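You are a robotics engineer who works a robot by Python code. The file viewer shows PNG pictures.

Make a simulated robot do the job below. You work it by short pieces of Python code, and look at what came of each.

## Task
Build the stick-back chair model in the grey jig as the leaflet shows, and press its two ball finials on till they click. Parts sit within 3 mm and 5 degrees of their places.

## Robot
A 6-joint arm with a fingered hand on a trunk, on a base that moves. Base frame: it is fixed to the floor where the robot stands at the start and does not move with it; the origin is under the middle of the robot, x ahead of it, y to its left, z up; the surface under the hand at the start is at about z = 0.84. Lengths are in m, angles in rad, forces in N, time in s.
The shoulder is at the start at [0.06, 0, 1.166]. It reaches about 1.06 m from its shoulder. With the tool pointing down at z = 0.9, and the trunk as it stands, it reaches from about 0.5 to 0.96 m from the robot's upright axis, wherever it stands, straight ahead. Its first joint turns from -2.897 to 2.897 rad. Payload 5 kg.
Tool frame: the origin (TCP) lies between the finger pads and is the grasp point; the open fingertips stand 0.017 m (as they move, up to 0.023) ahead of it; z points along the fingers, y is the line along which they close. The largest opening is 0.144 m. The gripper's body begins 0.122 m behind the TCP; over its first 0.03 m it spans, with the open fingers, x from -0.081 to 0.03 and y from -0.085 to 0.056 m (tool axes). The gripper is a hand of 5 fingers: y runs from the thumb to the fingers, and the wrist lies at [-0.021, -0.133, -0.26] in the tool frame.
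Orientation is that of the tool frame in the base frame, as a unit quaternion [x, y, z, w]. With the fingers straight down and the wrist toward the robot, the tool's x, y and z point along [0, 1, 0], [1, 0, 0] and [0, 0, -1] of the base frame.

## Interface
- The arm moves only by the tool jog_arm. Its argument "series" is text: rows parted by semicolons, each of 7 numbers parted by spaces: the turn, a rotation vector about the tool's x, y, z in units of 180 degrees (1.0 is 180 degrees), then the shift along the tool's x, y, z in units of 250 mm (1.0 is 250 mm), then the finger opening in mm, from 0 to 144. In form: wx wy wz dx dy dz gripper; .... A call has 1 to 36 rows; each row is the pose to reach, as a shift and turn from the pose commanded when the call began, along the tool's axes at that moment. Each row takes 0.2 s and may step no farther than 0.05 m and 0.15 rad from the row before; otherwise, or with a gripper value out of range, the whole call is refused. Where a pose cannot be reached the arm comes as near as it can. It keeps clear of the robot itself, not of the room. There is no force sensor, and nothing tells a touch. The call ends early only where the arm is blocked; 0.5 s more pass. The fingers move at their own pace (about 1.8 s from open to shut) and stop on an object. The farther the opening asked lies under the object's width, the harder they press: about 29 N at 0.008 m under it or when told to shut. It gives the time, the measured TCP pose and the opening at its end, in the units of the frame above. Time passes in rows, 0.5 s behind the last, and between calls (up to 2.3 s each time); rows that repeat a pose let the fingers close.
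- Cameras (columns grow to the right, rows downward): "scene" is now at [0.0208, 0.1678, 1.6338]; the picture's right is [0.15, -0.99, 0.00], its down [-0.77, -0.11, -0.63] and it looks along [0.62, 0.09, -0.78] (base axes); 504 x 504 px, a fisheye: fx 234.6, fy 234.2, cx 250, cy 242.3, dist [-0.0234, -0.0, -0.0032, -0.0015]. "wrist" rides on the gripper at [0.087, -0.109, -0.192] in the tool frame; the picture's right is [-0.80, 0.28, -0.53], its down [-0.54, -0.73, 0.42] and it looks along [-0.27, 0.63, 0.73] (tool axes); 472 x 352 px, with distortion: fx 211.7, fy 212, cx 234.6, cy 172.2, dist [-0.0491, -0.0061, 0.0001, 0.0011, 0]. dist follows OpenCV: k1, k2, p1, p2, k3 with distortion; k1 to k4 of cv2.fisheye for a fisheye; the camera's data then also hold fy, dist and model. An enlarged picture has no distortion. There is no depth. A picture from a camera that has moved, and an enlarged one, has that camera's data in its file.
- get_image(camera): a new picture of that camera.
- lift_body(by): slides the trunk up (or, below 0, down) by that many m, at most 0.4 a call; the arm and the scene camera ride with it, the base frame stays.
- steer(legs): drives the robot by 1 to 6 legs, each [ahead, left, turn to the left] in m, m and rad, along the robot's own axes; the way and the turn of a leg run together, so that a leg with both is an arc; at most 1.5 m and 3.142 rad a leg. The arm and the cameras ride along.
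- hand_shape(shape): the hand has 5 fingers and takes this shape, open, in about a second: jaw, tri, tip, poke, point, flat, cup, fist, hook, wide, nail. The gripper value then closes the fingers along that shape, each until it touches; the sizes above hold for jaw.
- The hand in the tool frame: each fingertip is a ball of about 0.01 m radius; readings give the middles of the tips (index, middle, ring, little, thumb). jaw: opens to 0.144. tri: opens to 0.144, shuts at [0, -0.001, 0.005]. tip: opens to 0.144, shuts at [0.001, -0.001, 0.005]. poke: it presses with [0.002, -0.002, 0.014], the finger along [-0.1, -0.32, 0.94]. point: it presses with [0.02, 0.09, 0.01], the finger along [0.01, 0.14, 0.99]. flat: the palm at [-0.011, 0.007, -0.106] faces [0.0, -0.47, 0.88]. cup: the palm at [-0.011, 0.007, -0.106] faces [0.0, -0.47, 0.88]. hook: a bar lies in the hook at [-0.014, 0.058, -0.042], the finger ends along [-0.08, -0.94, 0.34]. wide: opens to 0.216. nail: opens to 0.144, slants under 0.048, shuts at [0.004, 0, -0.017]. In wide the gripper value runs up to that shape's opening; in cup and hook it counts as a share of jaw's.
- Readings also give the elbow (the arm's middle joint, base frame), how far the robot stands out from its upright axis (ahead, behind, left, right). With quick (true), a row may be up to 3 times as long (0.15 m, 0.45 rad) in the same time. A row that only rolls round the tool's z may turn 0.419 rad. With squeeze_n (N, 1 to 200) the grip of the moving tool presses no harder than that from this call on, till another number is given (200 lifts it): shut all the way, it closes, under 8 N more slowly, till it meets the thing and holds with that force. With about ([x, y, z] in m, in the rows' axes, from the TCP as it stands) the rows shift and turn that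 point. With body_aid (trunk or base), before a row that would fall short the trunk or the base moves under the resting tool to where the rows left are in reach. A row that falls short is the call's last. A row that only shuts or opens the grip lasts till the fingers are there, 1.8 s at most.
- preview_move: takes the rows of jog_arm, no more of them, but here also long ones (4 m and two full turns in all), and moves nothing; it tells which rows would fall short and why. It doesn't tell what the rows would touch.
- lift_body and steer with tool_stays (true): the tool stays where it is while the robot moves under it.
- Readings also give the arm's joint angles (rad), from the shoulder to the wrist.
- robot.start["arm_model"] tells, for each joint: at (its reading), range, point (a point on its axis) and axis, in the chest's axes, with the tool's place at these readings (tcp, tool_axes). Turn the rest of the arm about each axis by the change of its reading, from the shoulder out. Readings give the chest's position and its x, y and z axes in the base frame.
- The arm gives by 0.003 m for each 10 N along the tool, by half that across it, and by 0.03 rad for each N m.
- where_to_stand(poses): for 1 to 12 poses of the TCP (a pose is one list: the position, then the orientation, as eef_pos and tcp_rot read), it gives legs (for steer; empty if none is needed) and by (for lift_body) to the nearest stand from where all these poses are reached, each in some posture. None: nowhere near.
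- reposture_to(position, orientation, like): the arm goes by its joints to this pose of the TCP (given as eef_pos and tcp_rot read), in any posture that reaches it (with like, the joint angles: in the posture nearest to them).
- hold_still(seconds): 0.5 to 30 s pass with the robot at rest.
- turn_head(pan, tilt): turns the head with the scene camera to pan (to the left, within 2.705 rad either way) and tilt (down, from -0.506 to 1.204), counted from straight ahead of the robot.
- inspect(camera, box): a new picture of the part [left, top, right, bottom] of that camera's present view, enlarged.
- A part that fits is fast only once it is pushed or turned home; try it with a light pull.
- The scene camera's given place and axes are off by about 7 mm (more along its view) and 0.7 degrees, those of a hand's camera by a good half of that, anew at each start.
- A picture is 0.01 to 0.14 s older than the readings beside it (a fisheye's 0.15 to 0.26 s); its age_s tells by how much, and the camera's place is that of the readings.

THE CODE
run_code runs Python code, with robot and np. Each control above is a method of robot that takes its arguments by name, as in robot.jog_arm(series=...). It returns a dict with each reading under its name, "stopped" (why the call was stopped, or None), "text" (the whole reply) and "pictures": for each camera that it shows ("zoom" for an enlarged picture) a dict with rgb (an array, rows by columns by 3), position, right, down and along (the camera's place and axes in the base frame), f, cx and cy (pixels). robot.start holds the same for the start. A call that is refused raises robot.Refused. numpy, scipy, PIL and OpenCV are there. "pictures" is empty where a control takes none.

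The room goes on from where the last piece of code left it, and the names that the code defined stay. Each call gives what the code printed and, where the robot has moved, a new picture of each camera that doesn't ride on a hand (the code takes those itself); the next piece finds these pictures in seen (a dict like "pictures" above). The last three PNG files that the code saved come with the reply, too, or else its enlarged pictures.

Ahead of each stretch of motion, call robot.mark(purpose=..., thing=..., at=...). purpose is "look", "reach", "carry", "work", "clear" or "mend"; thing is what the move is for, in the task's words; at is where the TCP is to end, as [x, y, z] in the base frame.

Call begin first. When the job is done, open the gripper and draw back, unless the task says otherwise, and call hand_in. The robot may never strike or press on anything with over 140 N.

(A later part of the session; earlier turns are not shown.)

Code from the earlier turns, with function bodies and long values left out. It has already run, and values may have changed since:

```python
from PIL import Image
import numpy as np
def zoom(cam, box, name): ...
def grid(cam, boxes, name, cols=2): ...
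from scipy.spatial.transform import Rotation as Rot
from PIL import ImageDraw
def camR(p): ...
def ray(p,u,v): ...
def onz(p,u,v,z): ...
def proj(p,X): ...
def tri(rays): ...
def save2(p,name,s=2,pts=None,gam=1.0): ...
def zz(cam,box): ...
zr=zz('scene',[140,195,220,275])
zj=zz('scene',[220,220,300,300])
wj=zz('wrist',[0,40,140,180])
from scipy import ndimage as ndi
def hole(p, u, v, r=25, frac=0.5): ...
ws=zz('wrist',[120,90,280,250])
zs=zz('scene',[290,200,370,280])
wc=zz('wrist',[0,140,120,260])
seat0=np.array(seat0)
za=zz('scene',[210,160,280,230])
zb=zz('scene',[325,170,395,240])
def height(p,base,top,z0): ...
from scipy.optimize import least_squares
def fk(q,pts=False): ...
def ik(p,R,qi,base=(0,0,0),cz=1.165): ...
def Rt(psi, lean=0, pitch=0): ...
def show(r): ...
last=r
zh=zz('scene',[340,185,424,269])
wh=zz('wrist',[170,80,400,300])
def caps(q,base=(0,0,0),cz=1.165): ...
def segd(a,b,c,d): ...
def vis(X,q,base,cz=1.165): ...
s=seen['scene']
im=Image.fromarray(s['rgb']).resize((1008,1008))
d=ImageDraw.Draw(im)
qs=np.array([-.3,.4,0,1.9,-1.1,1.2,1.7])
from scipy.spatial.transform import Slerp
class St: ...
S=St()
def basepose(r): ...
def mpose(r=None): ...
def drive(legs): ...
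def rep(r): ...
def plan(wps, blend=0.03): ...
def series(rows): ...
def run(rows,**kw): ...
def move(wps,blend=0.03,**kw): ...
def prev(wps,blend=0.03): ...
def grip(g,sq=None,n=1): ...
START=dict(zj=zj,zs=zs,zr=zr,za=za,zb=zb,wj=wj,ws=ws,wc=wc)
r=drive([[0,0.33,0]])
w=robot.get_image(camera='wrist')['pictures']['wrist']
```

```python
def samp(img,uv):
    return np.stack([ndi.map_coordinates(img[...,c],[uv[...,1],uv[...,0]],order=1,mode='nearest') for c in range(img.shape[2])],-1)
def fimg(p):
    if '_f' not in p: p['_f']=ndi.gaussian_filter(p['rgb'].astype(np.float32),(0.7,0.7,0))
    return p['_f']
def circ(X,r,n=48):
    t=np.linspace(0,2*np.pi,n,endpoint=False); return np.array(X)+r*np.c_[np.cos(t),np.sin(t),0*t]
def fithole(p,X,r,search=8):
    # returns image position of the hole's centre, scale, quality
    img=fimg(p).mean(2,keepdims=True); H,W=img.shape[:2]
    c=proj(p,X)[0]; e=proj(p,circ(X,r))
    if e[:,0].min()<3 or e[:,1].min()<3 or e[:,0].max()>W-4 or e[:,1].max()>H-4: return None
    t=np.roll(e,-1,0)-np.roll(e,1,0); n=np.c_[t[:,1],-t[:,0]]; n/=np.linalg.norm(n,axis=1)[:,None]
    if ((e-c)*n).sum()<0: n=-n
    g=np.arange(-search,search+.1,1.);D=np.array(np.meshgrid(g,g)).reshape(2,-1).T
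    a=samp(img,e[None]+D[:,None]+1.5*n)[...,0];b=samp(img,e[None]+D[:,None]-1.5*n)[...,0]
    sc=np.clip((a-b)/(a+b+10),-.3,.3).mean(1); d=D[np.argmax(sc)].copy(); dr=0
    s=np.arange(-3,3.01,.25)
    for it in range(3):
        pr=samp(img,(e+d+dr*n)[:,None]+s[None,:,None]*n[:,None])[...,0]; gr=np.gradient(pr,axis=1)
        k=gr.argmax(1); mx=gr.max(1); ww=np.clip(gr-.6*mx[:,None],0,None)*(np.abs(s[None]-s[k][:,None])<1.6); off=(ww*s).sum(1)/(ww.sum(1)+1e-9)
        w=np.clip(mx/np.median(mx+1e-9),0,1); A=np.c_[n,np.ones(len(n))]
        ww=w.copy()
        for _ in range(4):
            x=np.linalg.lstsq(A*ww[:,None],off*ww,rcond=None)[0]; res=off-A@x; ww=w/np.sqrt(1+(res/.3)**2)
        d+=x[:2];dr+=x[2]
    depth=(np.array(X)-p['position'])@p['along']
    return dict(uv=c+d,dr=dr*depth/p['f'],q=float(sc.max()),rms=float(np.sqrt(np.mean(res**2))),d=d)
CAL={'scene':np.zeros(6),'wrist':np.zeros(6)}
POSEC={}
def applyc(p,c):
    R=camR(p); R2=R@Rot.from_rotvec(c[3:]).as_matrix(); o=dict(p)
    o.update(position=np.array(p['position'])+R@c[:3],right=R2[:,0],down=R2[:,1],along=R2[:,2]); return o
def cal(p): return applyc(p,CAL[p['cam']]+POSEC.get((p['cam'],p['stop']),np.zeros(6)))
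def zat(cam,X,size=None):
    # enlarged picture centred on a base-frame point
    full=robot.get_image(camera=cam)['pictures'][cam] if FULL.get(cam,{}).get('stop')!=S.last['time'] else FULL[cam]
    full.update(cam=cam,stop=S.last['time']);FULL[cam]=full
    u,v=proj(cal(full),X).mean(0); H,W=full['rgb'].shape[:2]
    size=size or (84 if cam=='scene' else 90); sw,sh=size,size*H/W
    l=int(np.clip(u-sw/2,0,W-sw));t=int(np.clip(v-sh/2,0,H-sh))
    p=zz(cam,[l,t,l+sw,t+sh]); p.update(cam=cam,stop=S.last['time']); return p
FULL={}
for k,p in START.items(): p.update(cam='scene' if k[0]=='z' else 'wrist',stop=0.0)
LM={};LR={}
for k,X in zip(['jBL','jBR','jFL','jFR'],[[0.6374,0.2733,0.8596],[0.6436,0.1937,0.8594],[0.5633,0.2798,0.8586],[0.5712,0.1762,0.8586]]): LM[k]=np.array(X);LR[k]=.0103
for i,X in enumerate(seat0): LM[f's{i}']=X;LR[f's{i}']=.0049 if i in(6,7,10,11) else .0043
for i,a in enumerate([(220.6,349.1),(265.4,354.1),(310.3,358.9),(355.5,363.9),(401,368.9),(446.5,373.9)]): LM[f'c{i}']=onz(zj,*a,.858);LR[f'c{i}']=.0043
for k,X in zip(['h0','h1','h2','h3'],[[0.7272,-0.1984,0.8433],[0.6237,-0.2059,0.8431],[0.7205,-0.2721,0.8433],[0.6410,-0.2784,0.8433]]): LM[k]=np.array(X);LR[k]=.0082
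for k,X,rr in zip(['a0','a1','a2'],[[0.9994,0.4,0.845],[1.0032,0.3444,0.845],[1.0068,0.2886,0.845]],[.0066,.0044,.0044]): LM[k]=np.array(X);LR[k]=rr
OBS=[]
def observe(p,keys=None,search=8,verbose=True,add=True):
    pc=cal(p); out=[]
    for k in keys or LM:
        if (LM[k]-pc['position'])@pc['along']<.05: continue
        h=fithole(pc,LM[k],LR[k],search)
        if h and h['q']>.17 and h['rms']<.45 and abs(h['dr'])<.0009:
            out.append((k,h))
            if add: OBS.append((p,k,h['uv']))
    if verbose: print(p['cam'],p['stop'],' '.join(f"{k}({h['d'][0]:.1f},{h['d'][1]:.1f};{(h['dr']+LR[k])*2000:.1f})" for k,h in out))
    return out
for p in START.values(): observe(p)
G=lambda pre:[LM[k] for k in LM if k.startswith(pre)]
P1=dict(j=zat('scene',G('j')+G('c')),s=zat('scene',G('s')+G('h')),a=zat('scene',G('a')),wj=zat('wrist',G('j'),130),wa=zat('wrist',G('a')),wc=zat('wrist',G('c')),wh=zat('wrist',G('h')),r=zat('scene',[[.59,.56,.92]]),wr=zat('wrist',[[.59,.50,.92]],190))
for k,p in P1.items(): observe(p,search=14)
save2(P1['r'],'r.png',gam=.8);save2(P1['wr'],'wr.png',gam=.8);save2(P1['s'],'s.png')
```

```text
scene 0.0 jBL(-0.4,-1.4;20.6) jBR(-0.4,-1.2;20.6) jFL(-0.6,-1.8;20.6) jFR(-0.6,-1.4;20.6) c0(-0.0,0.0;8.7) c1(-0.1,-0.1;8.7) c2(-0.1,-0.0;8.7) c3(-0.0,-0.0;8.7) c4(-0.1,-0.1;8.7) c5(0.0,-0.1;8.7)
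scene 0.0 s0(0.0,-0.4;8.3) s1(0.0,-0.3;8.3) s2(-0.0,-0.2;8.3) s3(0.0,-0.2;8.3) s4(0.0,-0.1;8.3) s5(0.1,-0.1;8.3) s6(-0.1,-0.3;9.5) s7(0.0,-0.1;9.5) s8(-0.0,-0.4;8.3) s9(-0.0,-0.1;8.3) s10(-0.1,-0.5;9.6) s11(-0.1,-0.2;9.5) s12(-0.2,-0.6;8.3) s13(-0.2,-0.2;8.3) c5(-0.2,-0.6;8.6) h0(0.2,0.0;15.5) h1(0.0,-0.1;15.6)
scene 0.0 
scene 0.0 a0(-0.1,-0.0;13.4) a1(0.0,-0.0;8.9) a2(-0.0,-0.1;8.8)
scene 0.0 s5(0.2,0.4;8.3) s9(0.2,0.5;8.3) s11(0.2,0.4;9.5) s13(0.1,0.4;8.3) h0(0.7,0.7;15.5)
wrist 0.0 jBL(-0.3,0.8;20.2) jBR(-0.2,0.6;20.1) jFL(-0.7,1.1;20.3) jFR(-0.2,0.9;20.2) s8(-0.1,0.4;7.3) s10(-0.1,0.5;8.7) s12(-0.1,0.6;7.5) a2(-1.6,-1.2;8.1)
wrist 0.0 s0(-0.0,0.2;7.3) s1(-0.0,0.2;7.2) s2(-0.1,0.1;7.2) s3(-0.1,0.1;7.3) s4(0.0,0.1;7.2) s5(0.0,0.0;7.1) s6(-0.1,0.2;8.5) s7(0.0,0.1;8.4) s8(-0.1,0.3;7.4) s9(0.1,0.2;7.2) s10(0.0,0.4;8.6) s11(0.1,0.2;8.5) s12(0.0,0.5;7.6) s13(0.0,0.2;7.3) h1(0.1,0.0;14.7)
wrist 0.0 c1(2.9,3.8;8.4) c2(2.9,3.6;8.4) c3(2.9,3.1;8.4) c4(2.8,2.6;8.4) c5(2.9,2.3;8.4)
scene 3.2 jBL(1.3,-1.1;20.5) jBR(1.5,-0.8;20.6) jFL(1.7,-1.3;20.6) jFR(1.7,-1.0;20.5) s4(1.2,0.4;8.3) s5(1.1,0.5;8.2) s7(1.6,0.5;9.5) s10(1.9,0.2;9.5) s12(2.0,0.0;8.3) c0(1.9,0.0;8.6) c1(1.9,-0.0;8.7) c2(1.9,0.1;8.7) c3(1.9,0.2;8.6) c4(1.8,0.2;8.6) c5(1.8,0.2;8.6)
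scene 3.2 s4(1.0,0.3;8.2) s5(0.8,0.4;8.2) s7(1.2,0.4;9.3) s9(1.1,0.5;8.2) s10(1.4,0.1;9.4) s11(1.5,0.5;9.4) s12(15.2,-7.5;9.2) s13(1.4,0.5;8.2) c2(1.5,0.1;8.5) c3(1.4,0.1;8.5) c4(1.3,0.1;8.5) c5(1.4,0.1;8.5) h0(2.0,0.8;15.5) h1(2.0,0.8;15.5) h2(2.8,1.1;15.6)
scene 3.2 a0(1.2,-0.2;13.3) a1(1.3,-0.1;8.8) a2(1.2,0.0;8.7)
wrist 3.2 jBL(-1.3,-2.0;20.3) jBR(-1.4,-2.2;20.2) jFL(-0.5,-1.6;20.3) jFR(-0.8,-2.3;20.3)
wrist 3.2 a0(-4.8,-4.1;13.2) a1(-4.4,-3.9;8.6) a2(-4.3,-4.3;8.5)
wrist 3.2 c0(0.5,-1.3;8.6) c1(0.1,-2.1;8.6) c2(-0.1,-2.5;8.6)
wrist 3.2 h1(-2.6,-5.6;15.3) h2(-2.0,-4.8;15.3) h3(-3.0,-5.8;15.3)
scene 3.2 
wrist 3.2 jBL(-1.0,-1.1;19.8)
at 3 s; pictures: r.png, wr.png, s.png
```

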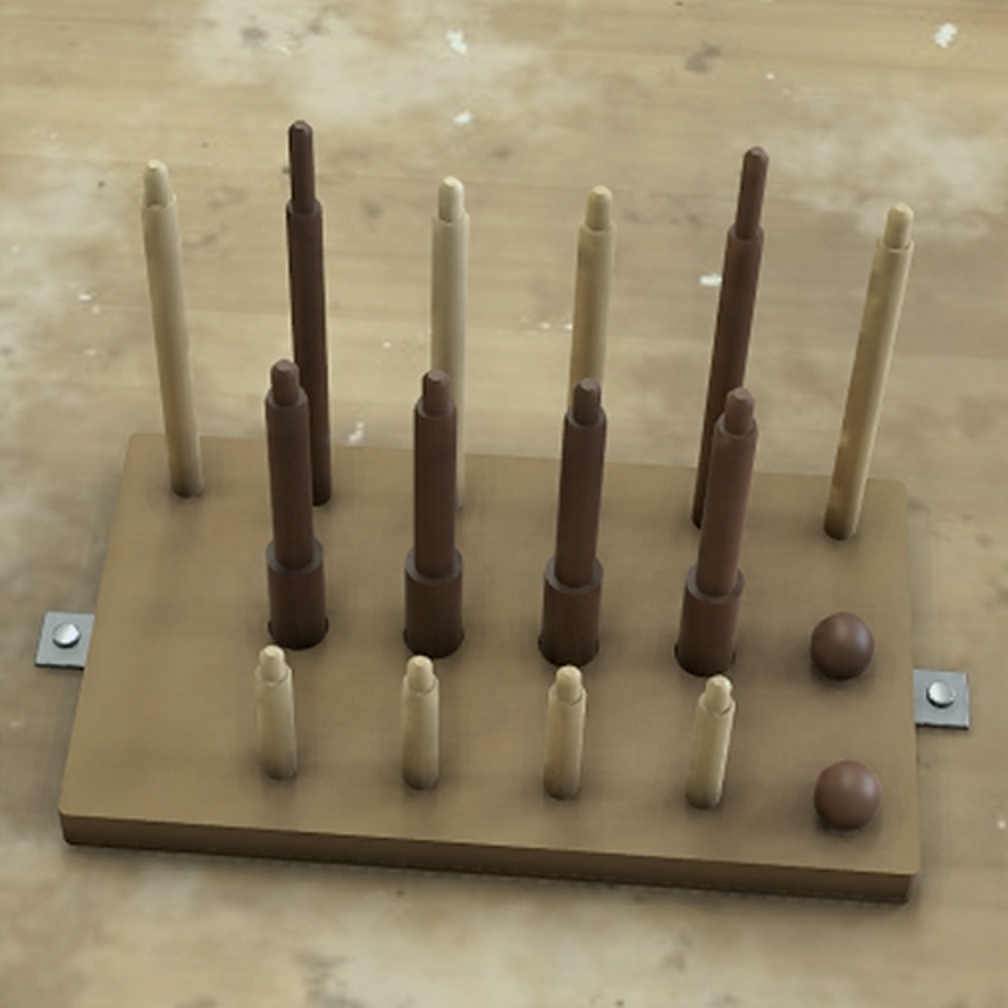

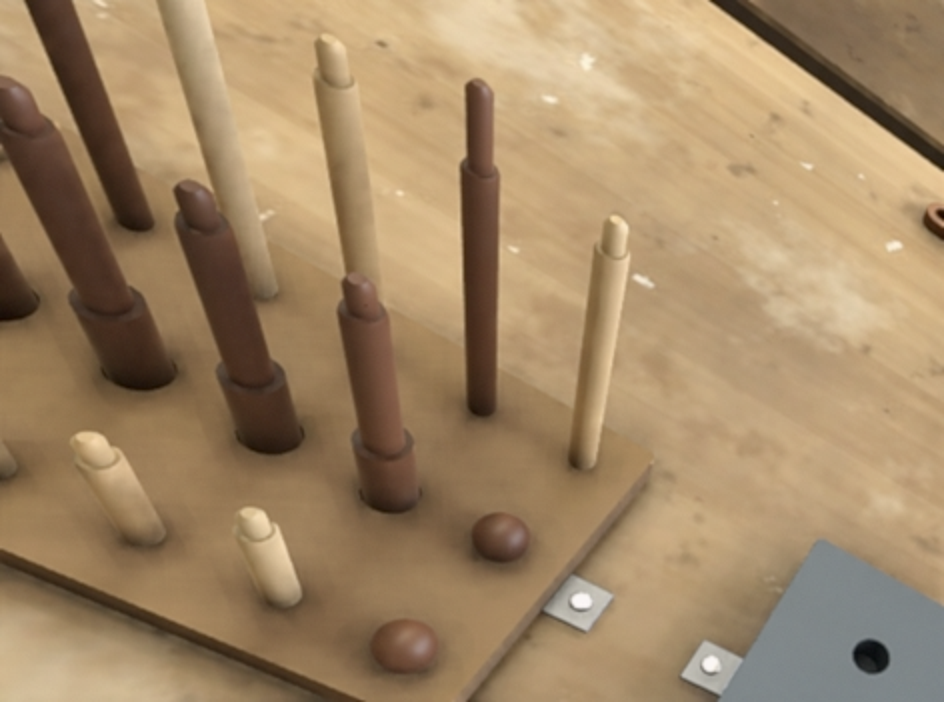

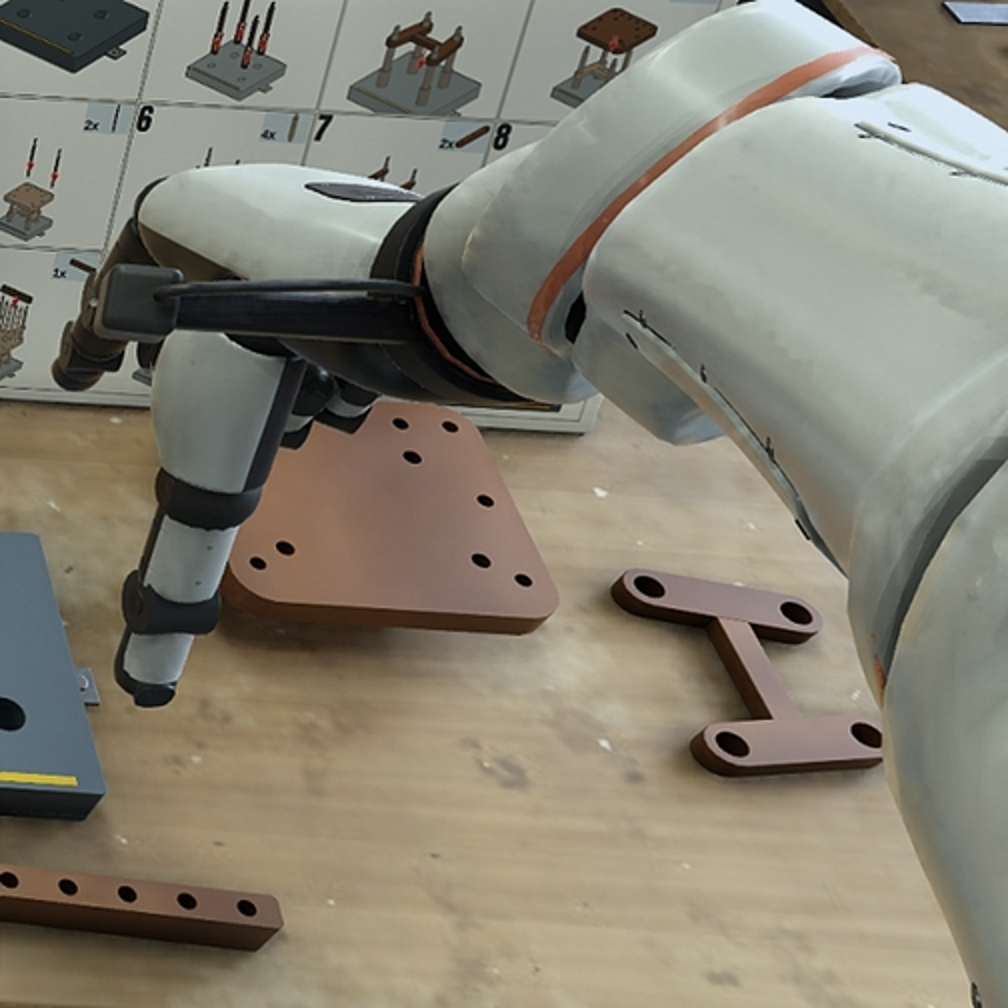

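```python
OBS=[o for o in OBS if not (o[0] is P1['s'] and o[1]=='s12')]
def pin(p,c,X):
    R=p.setdefault('_R',camR(p)); R2=R@Rot.from_rotvec(c[3:]).as_matrix(); x=(X-(p['position']+R@c[:3]))@R2
    return np.c_[x[:,0]/x[:,2]*p['f']+p['cx'],x[:,1]/x[:,2]*p['f']+p['cy']]
def group(k): return k[0] if '_' not in k else k.split('_')[0]
def bundle(verbose=True):
    keys=sorted({o[1] for o in OBS}); stops=sorted({(o[0]['cam'],o[0]['stop']) for o in OBS})
    pics={}
    for p,k,uv in OBS: pics.setdefault(id(p),[p,[],[]]); pics[id(p)][1].append(keys.index(k)); pics[id(p)][2].append(uv)
    x0=np.r_[CAL['scene'],CAL['wrist'],np.concatenate([POSEC.get(s,np.zeros(6)) for s in stops]),np.concatenate([LM[k] for k in keys])]
    n0=12+6*len(stops); gs={}
    for i,k in enumerate(keys): gs.setdefault(group(k),[]).append(i)
    L0=x0[n0:].copy()
    def f(x,parts=False):
        L=x[n0:].reshape(-1,3);out=[]
        for p,ks,uv in pics.values():
            i=stops.index((p['cam'],p['stop'])); c=x[:6] if p['cam']=='scene' else x[6:12]
            out.append(((pin(p,c+x[12+6*i:18+6*i],L[ks])-np.array(uv))/.2).ravel())
        if parts: return np.concatenate(out)*.2
        out=[np.concatenate(out)]; out[0]=np.sign(out[0])*np.sqrt(2*4*(np.sqrt(1+out[0]**2/4)-1))
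        out+= [x[:6]/np.r_[.004,.004,.007,.007,.007,.007],x[6:12]/np.r_[.0025,.0025,.004,.004,.004,.004],(x[12:n0].reshape(-1,6)/np.r_[.0003,.0003,.0003,.0012,.0012,.0012]).ravel()]
        for g,ii in gs.items(): out.append((L[ii,2]-L[ii,2].mean())/.00015)
        out.append((x[n0:]-L0)/.05)
        return np.concatenate(out)
    s=least_squares(f,x0,x_scale=.001,max_nfev=25); x=s.x
    CAL['scene']=x[:6].copy();CAL['wrist']=x[6:12].copy()
    for i,st in enumerate(stops): POSEC[st]=x[12+6*i:18+6*i].copy()
    for i,k in enumerate(keys): LM[k]=x[n0+3*i:n0+3*i+3].copy()
    C=np.linalg.inv(s.jac.T@s.jac); sd=np.sqrt(np.diag(C))
    if verbose:
        print('rms px',np.sqrt(np.mean(f(x,True)**2)).round(3),'n',len(OBS)); print('scene',x[:6],'+-',sd[:6]);print('wrist',x[6:12],'+-',sd[6:12])
        for st in stops[-6:]+[s_ for s_ in stops if s_[0]=='scene'][-3:]: print(st,POSEC[st])
        for g,ii in gs.items(): print(g,keys[ii[0]],LM[keys[ii[0]]],'+-',sd[n0+3*ii[0]:n0+3*ii[0]+3])
bundle()
for k in LM: print(k,LM[k],end='; ')
D=lambda a,b:round(np.linalg.norm(LM[a]-LM[b])*1000,2)
print('\n',D('jBL','jBR'),D('jFL','jFR'),D('jBL','jFL'),D('jBR','jFR'),'|',D('s6','s7'),D('s10','s11'),D('s6','s10'),D('s7','s11'),'|',D('h2','h3'),D('h0','h1'),D('h0','h2'),D('h1','h3'),'|',D('s0','s5'),D('c0','c5'),D('s0','s12'),D('a0','a2'))
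```

```text
rms px 0.106 n 109
scene [ 0.0007  0.0023  0.0007  0.0006 -0.0001  0.0002] +- [0.0022 0.0022 0.0032 0.0019 0.0012 0.0014]
wrist [ 0.0001 -0.001  -0.0005 -0.0068  0.0011  0.0032] +- [0.0021 0.0021 0.0032 0.0017 0.0014 0.0014]
('scene', 0.0) [ 0.0005 -0.0001 -0.     -0.0001  0.      0.0005]
('scene', 3.2) [-0.0005  0.0001  0.      0.0001 -0.     -0.0005]
('wrist', 0.0) [-0.0004 -0.0003 -0.0002 -0.     -0.0008 -0.0002]
('wrist', 3.2) [ 0.0004  0.0003  0.0002 -0.0006  0.0009  0.0005]
('scene', 0.0) [ 0.0005 -0.0001 -0.     -0.0001  0.      0.0005]
('scene', 3.2) [-0.0005  0.0001  0.      0.0001 -0.     -0.0005]
a a0 [0.9989 0.3987 0.8437] +- [0.0031 0.0023 0.0031]
c c0 [0.4725 0.2122 0.8571] +- [0.0027 0.0022 0.0029]
h h0 [ 0.7245 -0.1991  0.8432] +- [0.0029 0.0023 0.0029]
j jBL [0.6369 0.2724 0.8594] +- [0.0028 0.0022 0.0029]
s s0 [0.7897 0.0438 0.8772] +- [0.0029 0.0022 0.0029]
jBL [0.6369 0.2724 0.8594]; jBR [0.6426 0.1928 0.8593]; jFL [0.5624 0.2789 0.8594]; jFR [0.57   0.1755 0.8593]; s0 [0.7897 0.0438 0.8772]; s1 [0.7917 0.016  0.8772]; s2 [ 0.7937 -0.0118  0.8772]; s3 [ 0.7957 -0.0396  0.8772]; s4 [ 0.7977 -0.0675  0.8772]; s5 [ 0.7996 -0.0953  0.8772]; s6 [0.766  0.0122 0.8772]; s7 [ 0.7716 -0.0674  0.8772]; s8 [0.7339 0.0397 0.8772]; s9 [ 0.7439 -0.0994  0.8772]; s10 [0.6915 0.0186 0.8772]; s11 [ 0.6989 -0.0847  0.8772]; s12 [0.6783 0.0356 0.8772]; s13 [ 0.6883 -0.1035  0.8772]; c0 [0.4725 0.2122 0.8571]; c1 [0.4731 0.1843 0.8571]; c2 [0.4736 0.1564 0.8571]; c3 [0.4742 0.1284 0.8571]; c4 [0.4748 0.1005 0.857 ]; c5 [0.4754 0.0726 0.8571]; h0 [ 0.7245 -0.1991  0.8432]; h1 [ 0.6212 -0.2062  0.8432]; h2 [ 0.7176 -0.2734  0.8432]; h3 [ 0.6382 -0.2789  0.8432]; a0 [0.9989 0.3987 0.8437]; a1 [1.0025 0.343  0.8437]; a2 [1.006  0.2874 0.8438]; 
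 79.76 103.64 74.7 74.68 | 79.75 103.54 74.81 74.78 | 79.6 103.52 74.57 74.64 | 139.49 139.57 111.74 111.53
at 3 s; pictures: none, as the robot has not moved
```

```python
def sil(pc,A,d,s,r):
    X=A+s[:,None]*d; v=X-pc['position']; v=v-(v@d)[:,None]*d; dist=np.linalg.norm(v,axis=1)[:,None]; e=v/dist; n=np.cross(d,e)
    k=r[:,None]/dist; c=np.sqrt(1-k*k)
    return proj(pc,X+r[:,None]*(n*c-e*k)),proj(pc,X+r[:,None]*(-n*c-e*k)),proj(pc,X)
def rodline(p,A,d,segs,search=8,tiltsearch=None):
    # measures the axis in one picture; segs: (s0,s1,r). returns 2 image points of the axis
    pc=cal(p); img=fimg(p); H,W=img.shape[:2]
    s=np.concatenate([np.arange(a,b,.0015) for a,b,r in segs]); r=np.concatenate([np.full(len(np.arange(a,b,.0015)),r) for a,b,r in segs])
    L,R,C=sil(pc,A,d,s,r); ok=(np.minimum(L,R).min(1)>4)&(np.maximum(L,R)[:,0]<W-5)&(np.maximum(L,R)[:,1]<H-5)
    if ok.sum()<6: return None
    L,R,C,s,r=L[ok],R[ok],C[ok],s[ok],r[ok]
    i0,i1=s.argmin(),s.argmax(); t=C[i1]-C[i0]; ln=np.linalg.norm(t); t/=ln; n=np.array([t[1],-t[0]]); 
    if ((L-C)@n).mean()<0: L,R=R,L
    w=((C-C[i0])@t)/ln; ts=search if tiltsearch is None else tiltsearch
    o=np.arange(-search-ts-5,search+ts+5.01,.25)
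    def prof(E):
        pr=samp(img,E[:,None]+o[None,:,None]*n); return np.linalg.norm(np.gradient(pr,axis=1),axis=2)*4
    gL,gR=prof(L),prof(R); cL,cR=np.minimum(gL,12),np.minimum(gR,12); best=(-1,0,0); ar=np.arange(len(w))
    for a in np.arange(-search,search+.1,.5):
        for b in a+np.arange(-ts,ts+.1,.5):
            k=np.clip(np.round((a+(b-a)*w-o[0])*4).astype(int),0,len(o)-1); sc=np.sqrt(cL[ar,k].mean()*cR[ar,k].mean())+.02*(gL[ar,k].mean()+gR[ar,k].mean())
            if sc>best[0]: best=(sc,a,b)
    x=np.array([best[1],best[2],0.]); M=np.r_[np.c_[1-w,w,np.ones(len(w))],np.c_[1-w,w,-np.ones(len(w))]]; g=np.r_[gL,gR]
    for it in range(3):
        pred=M@x; m=np.abs(o[None]-pred[:,None])<(2.0 if it==0 else 1.5); gm=g*m; k=gm.argmax(1); mx=gm.max(1)
        ww=np.clip(g-.7*mx[:,None],0,None)*(np.abs(o[None]-o[k][:,None])<1.3); off=(ww*o).sum(1)/(ww.sum(1)+1e-9)
        w0=np.clip(mx/8,0,1); wt=w0.copy()
        for _ in range(5):
            x=np.linalg.lstsq(M*wt[:,None],off*wt,rcond=None)[0]; res=off-M@x; wt=w0/(1+(res/.4)**2)**.5
    depth=(A+d*s.mean()-pc['position'])@pc['along']
    return dict(p=p,uv=np.array([C[i0]+x[0]*n,C[i1]+x[1]*n]),s=(s[i0],s[i1]),dr=x[2]*depth/p['f'],inl=float((np.abs(res)<.5).mean()),off=x[:2],mmpx=1000*depth/p['f'])
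def fitrod(pics,A,d,segs,search=8,ts=None,prior=(.02,.2),verbose=True,pin_=None):
    A=np.array(A,float);d=np.array(d,float);d/=np.linalg.norm(d)
    ms=[m for m in (rodline(p,A,d,segs[i] if isinstance(segs,dict) else segs,search,ts) for i,p in enumerate(pics)) if m]
    e1=np.cross([0,1,0],d);e1/=np.linalg.norm(e1);e2=np.cross(d,e1);E=np.c_[e1,e2]; M=[];b=[]
    for m in ms:
        pc=cal(m['p']); n=np.cross(ray(pc,*m['uv'][0])[1],ray(pc,*m['uv'][1])[1]); n/=np.linalg.norm(n); m['n']=n
        for s in m['s']: M.append(np.r_[n@E,s*(n@E)]/.00015); b.append(-n@(A+s*d-pc['position'])/.00015)
    nm=len(M)
    for i in range(4): M.append(np.eye(4)[i]/prior[i//2]);b.append(0)
    M=np.array(M);b=np.array(b);x=np.linalg.lstsq(M,b,rcond=None)[0]
    A2=A+E@x[:2]; d2=d+E@x[2:]; d2/=np.linalg.norm(d2)
    if verbose: print('rod',A2,'tilt deg',np.round(np.degrees(d2[:2]),2),'res mm',np.round((M@x-b)[:nm]*.15,2),' '.join(f"[{m['p']['cam'][0]} dD{m['dr']*2000:+.1f} in{m['inl']:.2f} off{m['off'][0]:.1f},{m['off'][1]:.1f}]" for m in ms))
    return A2,d2,ms
def ringpts(A,d,s,r,n=40):
    e1=np.cross([0,1,0],d);e1/=np.linalg.norm(e1);e2=np.cross(d,e1);t=np.linspace(0,2*np.pi,n)[:,None]
    return A+s*d+r*(np.cos(t)*e1+np.sin(t)*e2)
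def overlay(p,curves,crop=None,s=2,gam=.75,dots=True):
    pc=cal(p); a=(255*(p['rgb']/255.)**gam).astype(np.uint8); H,W=a.shape[:2]
    if crop is None: l,t,r,b=0,0,W,H
    else:
        uv=proj(pc,crop[0]); c=(uv.min(0)+uv.max(0))/2; l,t=int(c[0]-crop[1]/2),int(c[1]-crop[2]/2); r,b=l+crop[1],t+crop[2]
    im=Image.fromarray(a).crop((l,t,r,b)).resize(((r-l)*s,(b-t)*s),Image.BICUBIC); dr=ImageDraw.Draw(im)
    for cv in curves:
        uv=(proj(pc,cv)-[l,t]+.5)*s-.5
        for u,v in uv: dr.rectangle([u-.5,v-.5,u+.5,v+.5],fill=(0,255,80))
    return im
def hcat(ims,name):
    W=sum(i.width for i in ims);H=max(i.height for i in ims);o=Image.new('RGB',(W,H));x=0
    for i in ims:o.paste(i,(x,0));x+=i.width
    o.save(name)
Z=np.array([0,0,1.]); zR=.852
LEGSEG=[(.006,.034,.0097),(.05,.115,.0072)]
RK={}
pics=[START['zr'],P1['r'],P1['wr']]
for i,y in enumerate([.488,.535,.582,.629]):
    A,d,ms=fitrod(pics,[.589-.0037*i,y,zR],Z,LEGSEG,search=7,ts=2); RK[f'leg{i}']=(A,d)
A,d=RK['leg0']
cv=[ringpts(A,d,s,r,24) for s,r in [(0,.0103),(.040,.0097),(.122,.0072),(.134,.0044),(.138,.002)]]
hcat([overlay(p,cv,([A,A+.138*d],90,190),5) for p in pics],'o.png')
```

```text
rod [0.5874 0.4873 0.852 ] tilt deg [-0.11 -0.32] res mm [ 0.35  0.18 -0.13 -0.06 -0.25 -0.13] [s dD-0.9 in0.94 off0.6,-0.2] [s dD-0.8 in0.87 off-1.3,-2.3] [w dD-1.2 in0.83 off0.5,0.3]
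rod [0.5838 0.5345 0.852 ] tilt deg [-0.09 -0.16] res mm [ 0.25  0.25 -0.11 -0.11 -0.17 -0.17] [s dD-0.6 in0.88 off0.9,0.7] [s dD-0.6 in0.84 off-0.8,-1.3] [w dD-1.0 in0.67 off1.1,1.3]
rod [0.5801 0.582  0.852 ] tilt deg [ 0.01 -0.05] res mm [ 0.13  0.47 -0.06 -0.22 -0.07 -0.31] [s dD-0.2 in0.88 off1.4,2.0] [s dD-0.5 in0.77 off0.3,-0.1] [w dD-1.1 in0.85 off2.0,1.9]
rod [0.5766 0.6298 0.852 ] tilt deg [-0.98 -0.45] res mm [-0.  0.  0. -0.] [s dD+0.1 in0.65 off2.0,3.0] [s dD-0.4 in0.92 off1.4,0.9]
at 3 s; pictures: o.png
```

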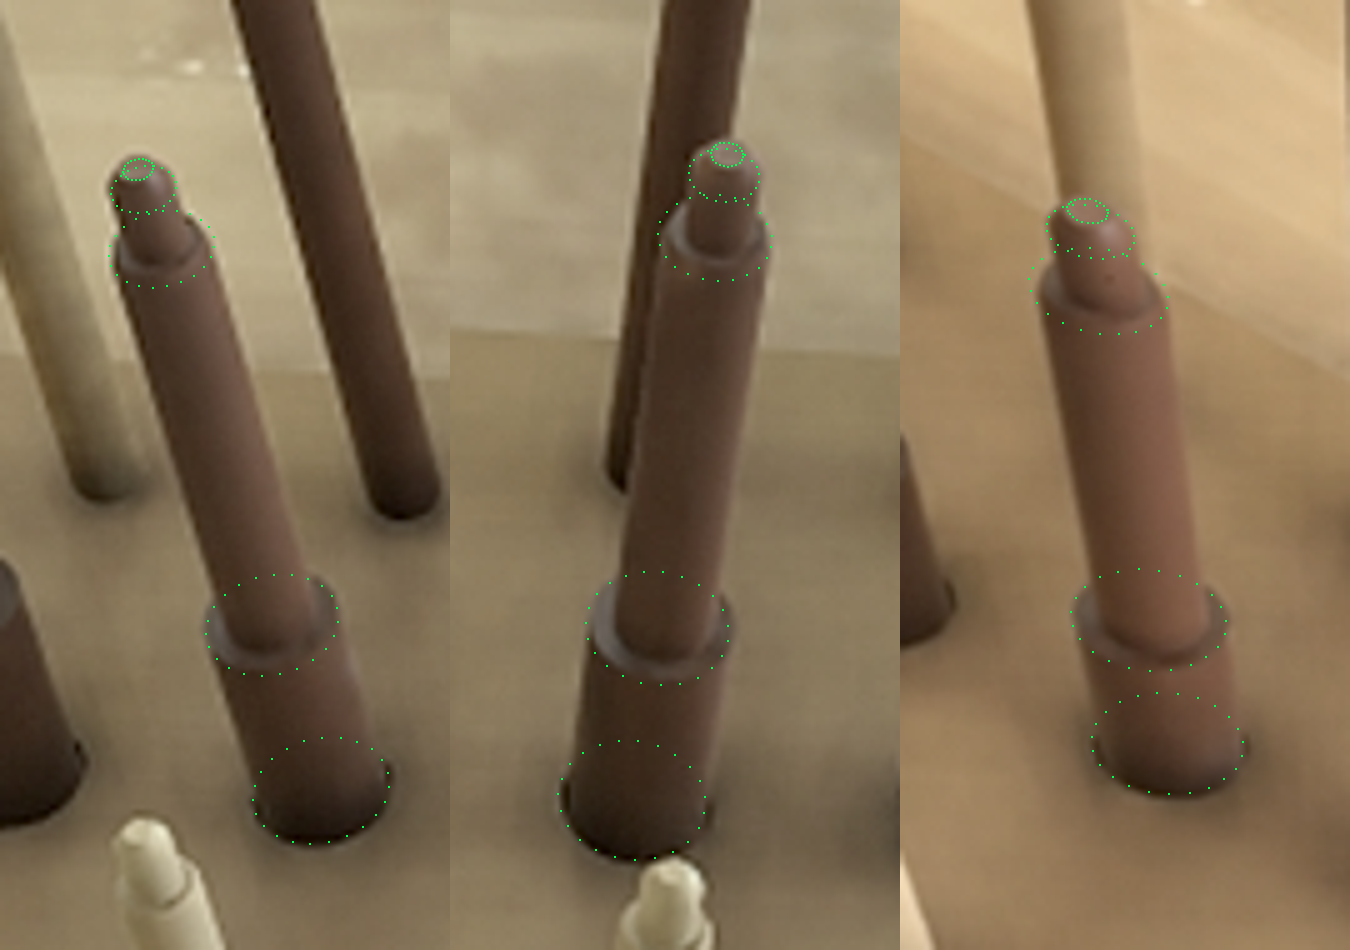

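```python
LEGSEG=[(.006,.034,.0095),(.05,.115,.0069)]
PSI=-60
A=RK['leg0'][0]
wp=[dict(p=[A[0],A[1],1.075],R=Rt(PSI),g=32,b=.05),dict(p=[A[0],A[1],1.035],v=.025)]
prev(wp)
robot.mark(purpose='reach',thing='first leg',at=[A[0],A[1],0.972])
r=move(wp)
w=robot.get_image(camera='wrist')['pictures']['wrist']; save2(w,'w.png')
P2=dict(j=zat('scene',G('j')+G('c')),r=zat('scene',[[.59,.52,.99]]),wj=zat('wrist',G('j')),wr=zat('wrist',[[.587,.487,.97]],130),wc=zat('wrist',G('c')),ws=zat('wrist',G('s')))
for k,p in P2.items(): observe(p,search=14)
save2(P2['r'],'r.png',gam=.8);save2(P2['wr'],'wr.png',gam=.8)
print(r['fingertips'])
```

```text
12 rows every row is in reach
fingertips at the last pose, as now bent (base frame): [[0.625, 0.422, 1.028], [0.573, 0.486, 1.101], [0.552, 0.479, 1.113], [0.537, 0.472, 1.122], [0.546, 0.56, 1.031]]
t 6.8 pos [0.5878 0.487  1.0333] err mm [ 0.4 -0.3 -1.7] rot err [-0.0033 -0.003  -0.0016] w 0.0313 stop None
  tips [-0.0003, 0.0251, 0.0064] [0.0005, -0.0269, 0.0044] q [-0.522, 0.325, 0.0, 1.831, -1.107, 1.323, 1.585] chest [-0.0009, 0.3334, 1.1651]
scene 6.8 jFL(-2.0,-0.4;20.6)
scene 6.8 
wrist 6.8 
wrist 6.8 
wrist 6.8 
wrist 6.8 s0(3.8,2.2;8.1) s1(3.4,2.0;8.0) s2(3.3,2.0;8.0) s3(3.2,1.9;8.0) s4(3.0,1.8;8.0) s5(2.6,1.5;7.9) s6(3.4,2.1;9.2) s7(2.7,1.7;9.1) s8(3.4,2.1;8.0) s9(2.5,1.6;7.9) h0(1.9,1.3;15.3) h2(1.6,1.2;15.3)
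[[-0.0003, 0.0251, 0.0064], [-0.0121, -0.0054, -0.0671], [-0.0352, -0.0096, -0.0787], [-0.0528, -0.0114, -0.0881], [0.0005, -0.0269, 0.0044]]
at 7 s; pictures: scene, w.png, r.png, wr.png
```

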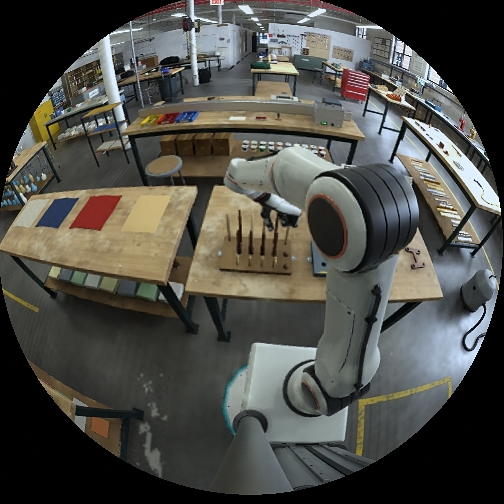

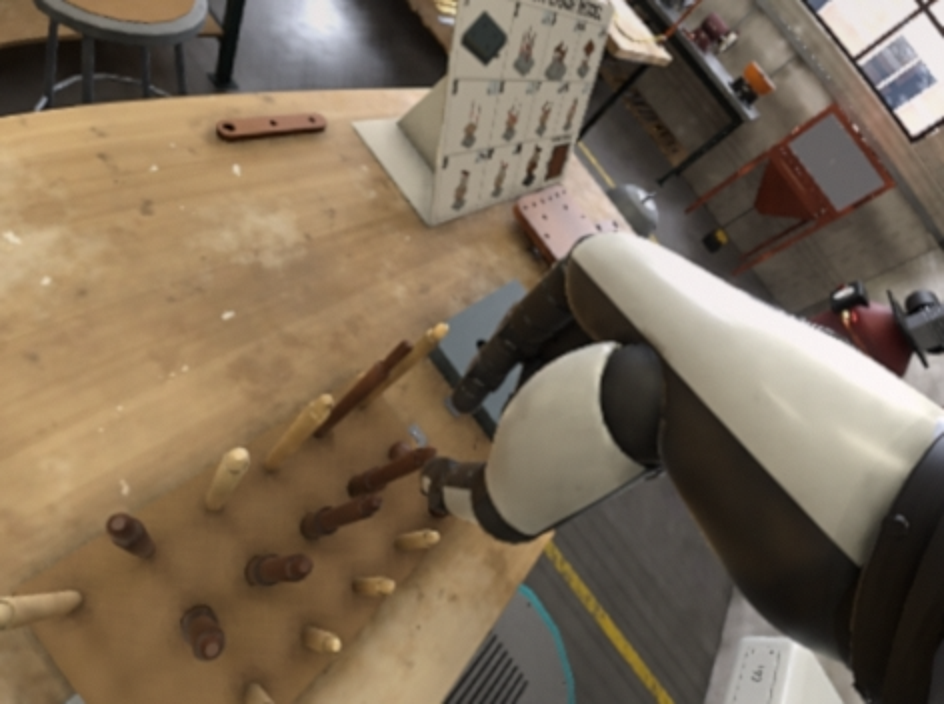

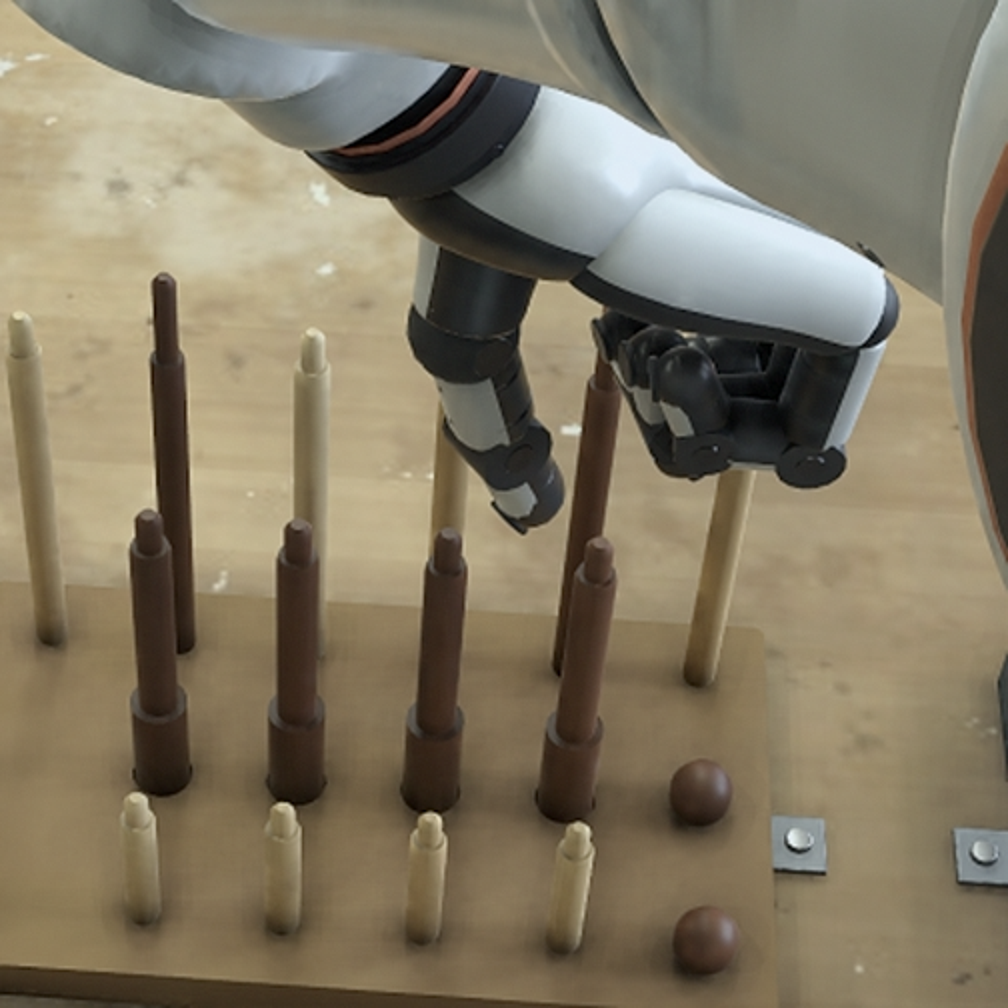

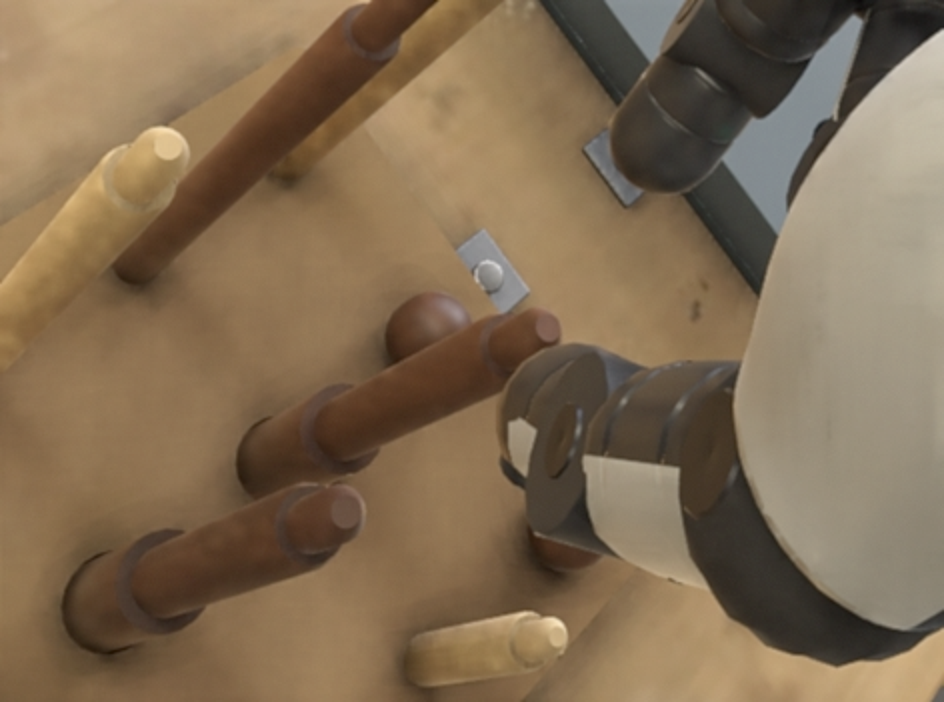

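```python
SEG=dict(leg=LEGSEG,post=[(.01,.14,.0058),(.155,.175,.0037)],sp=[(.01,.14,.0058)],st=[(.006,.048,.0058)])
ROD={};u_=np.array([-np.sin(np.radians(4.35)),np.cos(np.radians(4.35)),0]);f_=np.array([u_[1],-u_[0],0]);A0=RK['leg0'][0]
for i in range(4): ROD[f'leg{i}']=A0+u_*.0475*i; ROD[f'st{i}']=A0+u_*.0475*i-f_*.060
for k,i in zip(['sp0','post0','sp1','sp2','post1','sp3'],range(-1,5)): ROD[k]=A0+u_*.0475*i+f_*.060
LOBS=[]
def kind(k): return k.rstrip('0123456789')
def observe_rods(p,keys=None,search=5,thr=.72):
    out=[]
    for k in keys or ROD:
        m=rodline(p,ROD[k],Z,SEG[kind(k)],search,2)
        if m and m['inl']>thr and abs(m['dr'])<.0006 and m['s'][1]-m['s'][0]>.03: LOBS.append((p,k,m)); out.append(f"{k}({m['off'][0]:.1f},{m['off'][1]:.1f};{m['dr']*2000:+.1f})")
    print(p['cam'],p['stop'],*out)
P2['wr2']=zat('wrist',[[.62,.55,.92]],200); P2['wa']=zat('wrist',G('a')); observe(P2['wa'],search=14)
for p in [START['zr'],P1['r'],P1['wr'],P2['r'],P2['wr'],P2['wr2']]: observe_rods(p,search=8)
def bundle(verbose=True):
    keys=sorted({o[1] for o in OBS}); rk=sorted({o[1] for o in LOBS}); stops=sorted({(o[0]['cam'],o[0]['stop']) for o in OBS+LOBS})
    pics={}
    for p,k,uv in OBS: e=pics.setdefault(id(p),[p,[],[],[]]); e[1].append(keys.index(k)); e[2].append(uv)
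    for p,k,m in LOBS: pics.setdefault(id(p),[p,[],[],[]])[3].append((rk.index(k),m))
    x0=np.r_[CAL['scene'],CAL['wrist'],np.concatenate([POSEC.get(s,np.zeros(6)) for s in stops]),np.concatenate([LM[k] for k in keys]),np.concatenate([ROD[k][:2] for k in rk])]
    n0=12+6*len(stops); n1=n0+3*len(keys); gs={}
    for i,k in enumerate(keys): gs.setdefault(group(k),[]).append(i)
    L0=x0[n0:].copy(); zs_=np.array([ROD[k][2] for k in rk])
    def f(x,parts=False):
        L=x[n0:n1].reshape(-1,3);Rr=np.c_[x[n1:].reshape(-1,2),zs_];out=[];o2=[]
        for p,ks,uv,ls in pics.values():
            i=stops.index((p['cam'],p['stop'])); c=(x[:6] if p['cam']=='scene' else x[6:12])+x[12+6*i:18+6*i]
            X=[L[ks].reshape(-1,3)]+[Rr[j]+np.outer(m['s'],Z) for j,m in ls]; U=pin(p,c,np.concatenate(X))
            if ks: out.append(((U[:len(ks)]-np.array(uv))/.2).ravel())
            for a,(j,m) in enumerate(ls):
                t=m['uv'][1]-m['uv'][0];n=np.array([t[1],-t[0]])/np.linalg.norm(t); o2.append((U[len(ks)+2*a:len(ks)+2*a+2]-m['uv'])@n/.35)
        if parts: return np.concatenate(out)*.2,np.concatenate(o2)*.35
        out=[np.concatenate(out+o2)]; out[0]=np.sign(out[0])*np.sqrt(2*2*(np.sqrt(1+out[0]**2/2)-1))
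        out+= [x[:6]/np.r_[.004,.004,.007,.007,.007,.007],x[6:12]/np.r_[.0025,.0025,.004,.004,.004,.004],(x[12:n0].reshape(-1,6)/np.r_[.0004,.0004,.0004,.0012,.0012,.0012]).ravel()]
        for g,ii in gs.items(): out.append((L[ii,2]-L[ii,2].mean())/.00015)
        out.append((x[n0:]-L0)/.02)
        return np.concatenate(out)
    s=least_squares(f,x0,x_scale=.001,max_nfev=20); x=s.x
    CAL['scene']=x[:6].copy();CAL['wrist']=x[6:12].copy()
    for i,st in enumerate(stops): POSEC[st]=x[12+6*i:18+6*i].copy()
    for i,k in enumerate(keys): LM[k]=x[n0+3*i:n0+3*i+3].copy()
    for i,k in enumerate(rk): ROD[k][:2]=x[n1+2*i:n1+2*i+2]
    C=np.linalg.inv(s.jac.T@s.jac); sd=np.sqrt(np.diag(C))
    if verbose:
        print('rms px',[np.sqrt(np.mean(a**2)).round(3) for a in f(x,True)],'n',len(OBS),len(LOBS)); print('scene',x[:6],'+-',sd[:6]);print('wrist',x[6:12],'+-',sd[6:12])
        for st in stops[-3:]+[s_ for s_ in stops if s_[0]=='scene'][-3:]: print(st,POSEC[st])
        for g,ii in gs.items(): print(g,keys[ii[0]],LM[keys[ii[0]]],'+-',sd[n0+3*ii[0]:n0+3*ii[0]+3])
bundle(); print({k:v[:2].round(4).tolist() for k,v in ROD.items()})
pm,Rm=mpose(); T=lambda x:pm+Rm@np.array(x)
def sphere(pc,X,r):
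    v=X-pc['position'];v/=np.linalg.norm(v); return ringpts(X,v,0,r,30)
P2['wf']=zat('wrist',[T([0,0,-.02])],150)
hcat([overlay(p,[sphere(cal(p),T(t),.01) for t in r['fingertips']],([pm],300,340),2) for p in [P2['r'],P2['wf']]],'o.png')
```

```text
wrist 6.8 a0(6.1,2.7;13.3) a1(5.3,2.4;8.8) a2(4.4,2.0;8.7)
scene 0.0 leg0(0.4,-0.4;-0.4) st0(-0.3,-0.9;-0.2) leg1(0.1,-0.0;-0.1) st1(-0.1,-0.4;+0.1) leg2(0.3,0.7;+0.4) st2(-0.1,-0.2;+0.1) leg3(0.6,0.3;-0.1) st3(0.1,-0.0;+0.2) sp0(-0.9,-1.0;+0.4) post0(-0.2,-0.5;+0.1) sp1(0.1,0.1;-0.2) sp2(0.5,0.7;-0.4) post1(0.4,0.5;+0.2)
scene 3.2 leg0(-0.3,-1.1;-0.3) st0(-1.2,-1.5;+0.0) leg1(-0.4,-0.9;+0.0) st1(-1.1,-1.4;-0.4) leg2(0.1,-0.5;+0.1) leg3(0.5,-0.1;+0.1) st3(-0.5,-0.6;-1.0) post0(-1.4,-1.8;+0.1) post1(0.3,-0.2;+0.0)
wrist 3.2 leg0(-0.4,-0.8;-0.6) st0(-0.6,-1.1;+0.5) leg1(-0.4,-0.6;-0.3) st1(-0.8,-1.0;+0.3) leg2(-0.1,-0.4;-0.4) sp0(-1.3,-1.6;+0.3) post0(-0.6,-1.1;-0.2) post1(-0.0,-0.2;-0.3)
scene 6.8 leg0(2.0,1.8;-0.3) st0(1.0,1.0;-0.3) leg1(2.0,1.9;-0.0) st1(1.7,1.9;+0.2) leg2(2.5,2.3;+0.2) st2(1.6,1.3;-0.8) leg3(2.8,2.8;+0.1) st3(2.3,2.2;-0.8) post1(2.6,2.8;+0.0) sp3(3.5,4.0;-0.9)
wrist 6.8 st0(-0.8,-1.0;+0.4) post0(-6.8,-9.6;-0.4) sp1(-9.7,-11.3;+0.3)
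wrist 6.8 st0(-0.1,-0.3;+0.4) st1(0.7,0.5;+0.2) leg2(-0.6,-0.7;-0.7) post0(-3.9,-6.1;-0.6) sp2(-4.9,-8.4;+0.2)
rms px [np.float64(0.104), np.float64(0.176)] n 125 48
scene [-0.0007  0.0038 -0.0015  0.0006  0.001  -0.0007] +- [0.0012 0.0015 0.0022 0.001  0.0011 0.0012]
wrist [-0.0008 -0.0001 -0.0033 -0.0068  0.0021  0.0022] +- [0.0013 0.0011 0.0018 0.001  0.0009 0.0011]
('wrist', 0.0) [-0.0005 -0.0004 -0.0003  0.     -0.0005 -0.0002]
('wrist', 3.2) [ 0.0005  0.0004  0.0003 -0.0004  0.0004  0.0005]
('wrist', 6.8) [-0.0001 -0.     -0.     -0.0002  0.0003 -0.0001]
('scene', 0.0) [ 0.0006 -0.0001  0.0001  0.0002 -0.0005  0.0005]
('scene', 3.2) [-0.0008  0.0001 -0.0001 -0.     -0.0005 -0.0008]
('scene', 6.8) [ 0.0002  0.      0.     -0.0002  0.001   0.0003]
a a0 [0.9963 0.3994 0.8447] +- [0.0007 0.0006 0.0022]
c c0 [0.4699 0.2125 0.8584] +- [0.0008 0.0007 0.0021]
h h0 [ 0.7222 -0.1986  0.8448] +- [0.0009 0.0008 0.0022]
j jBL [0.6343 0.2728 0.8605] +- [0.0007 0.0006 0.0021]
s s0 [0.7869 0.0444 0.8788] +- [0.0007 0.0006 0.0021]
{'leg0': [0.5847, 0.4874], 'st0': [0.5247, 0.4823], 'leg1': [0.581, 0.5348], 'st1': [0.5214, 0.53], 'leg2': [0.5776, 0.5825], 'st2': [0.5173, 0.5772], 'leg3': [0.574, 0.6302], 'st3': [0.5142, 0.6251], 'sp0': [0.6501, 0.4449], 'post0': [0.6439, 0.4915], 'sp1': [0.6403, 0.5392], 'sp2': [0.6367, 0.587], 'post1': [0.6338, 0.6347], 'sp3': [0.6324, 0.6834]}
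at 7 s; pictures: o.png
```

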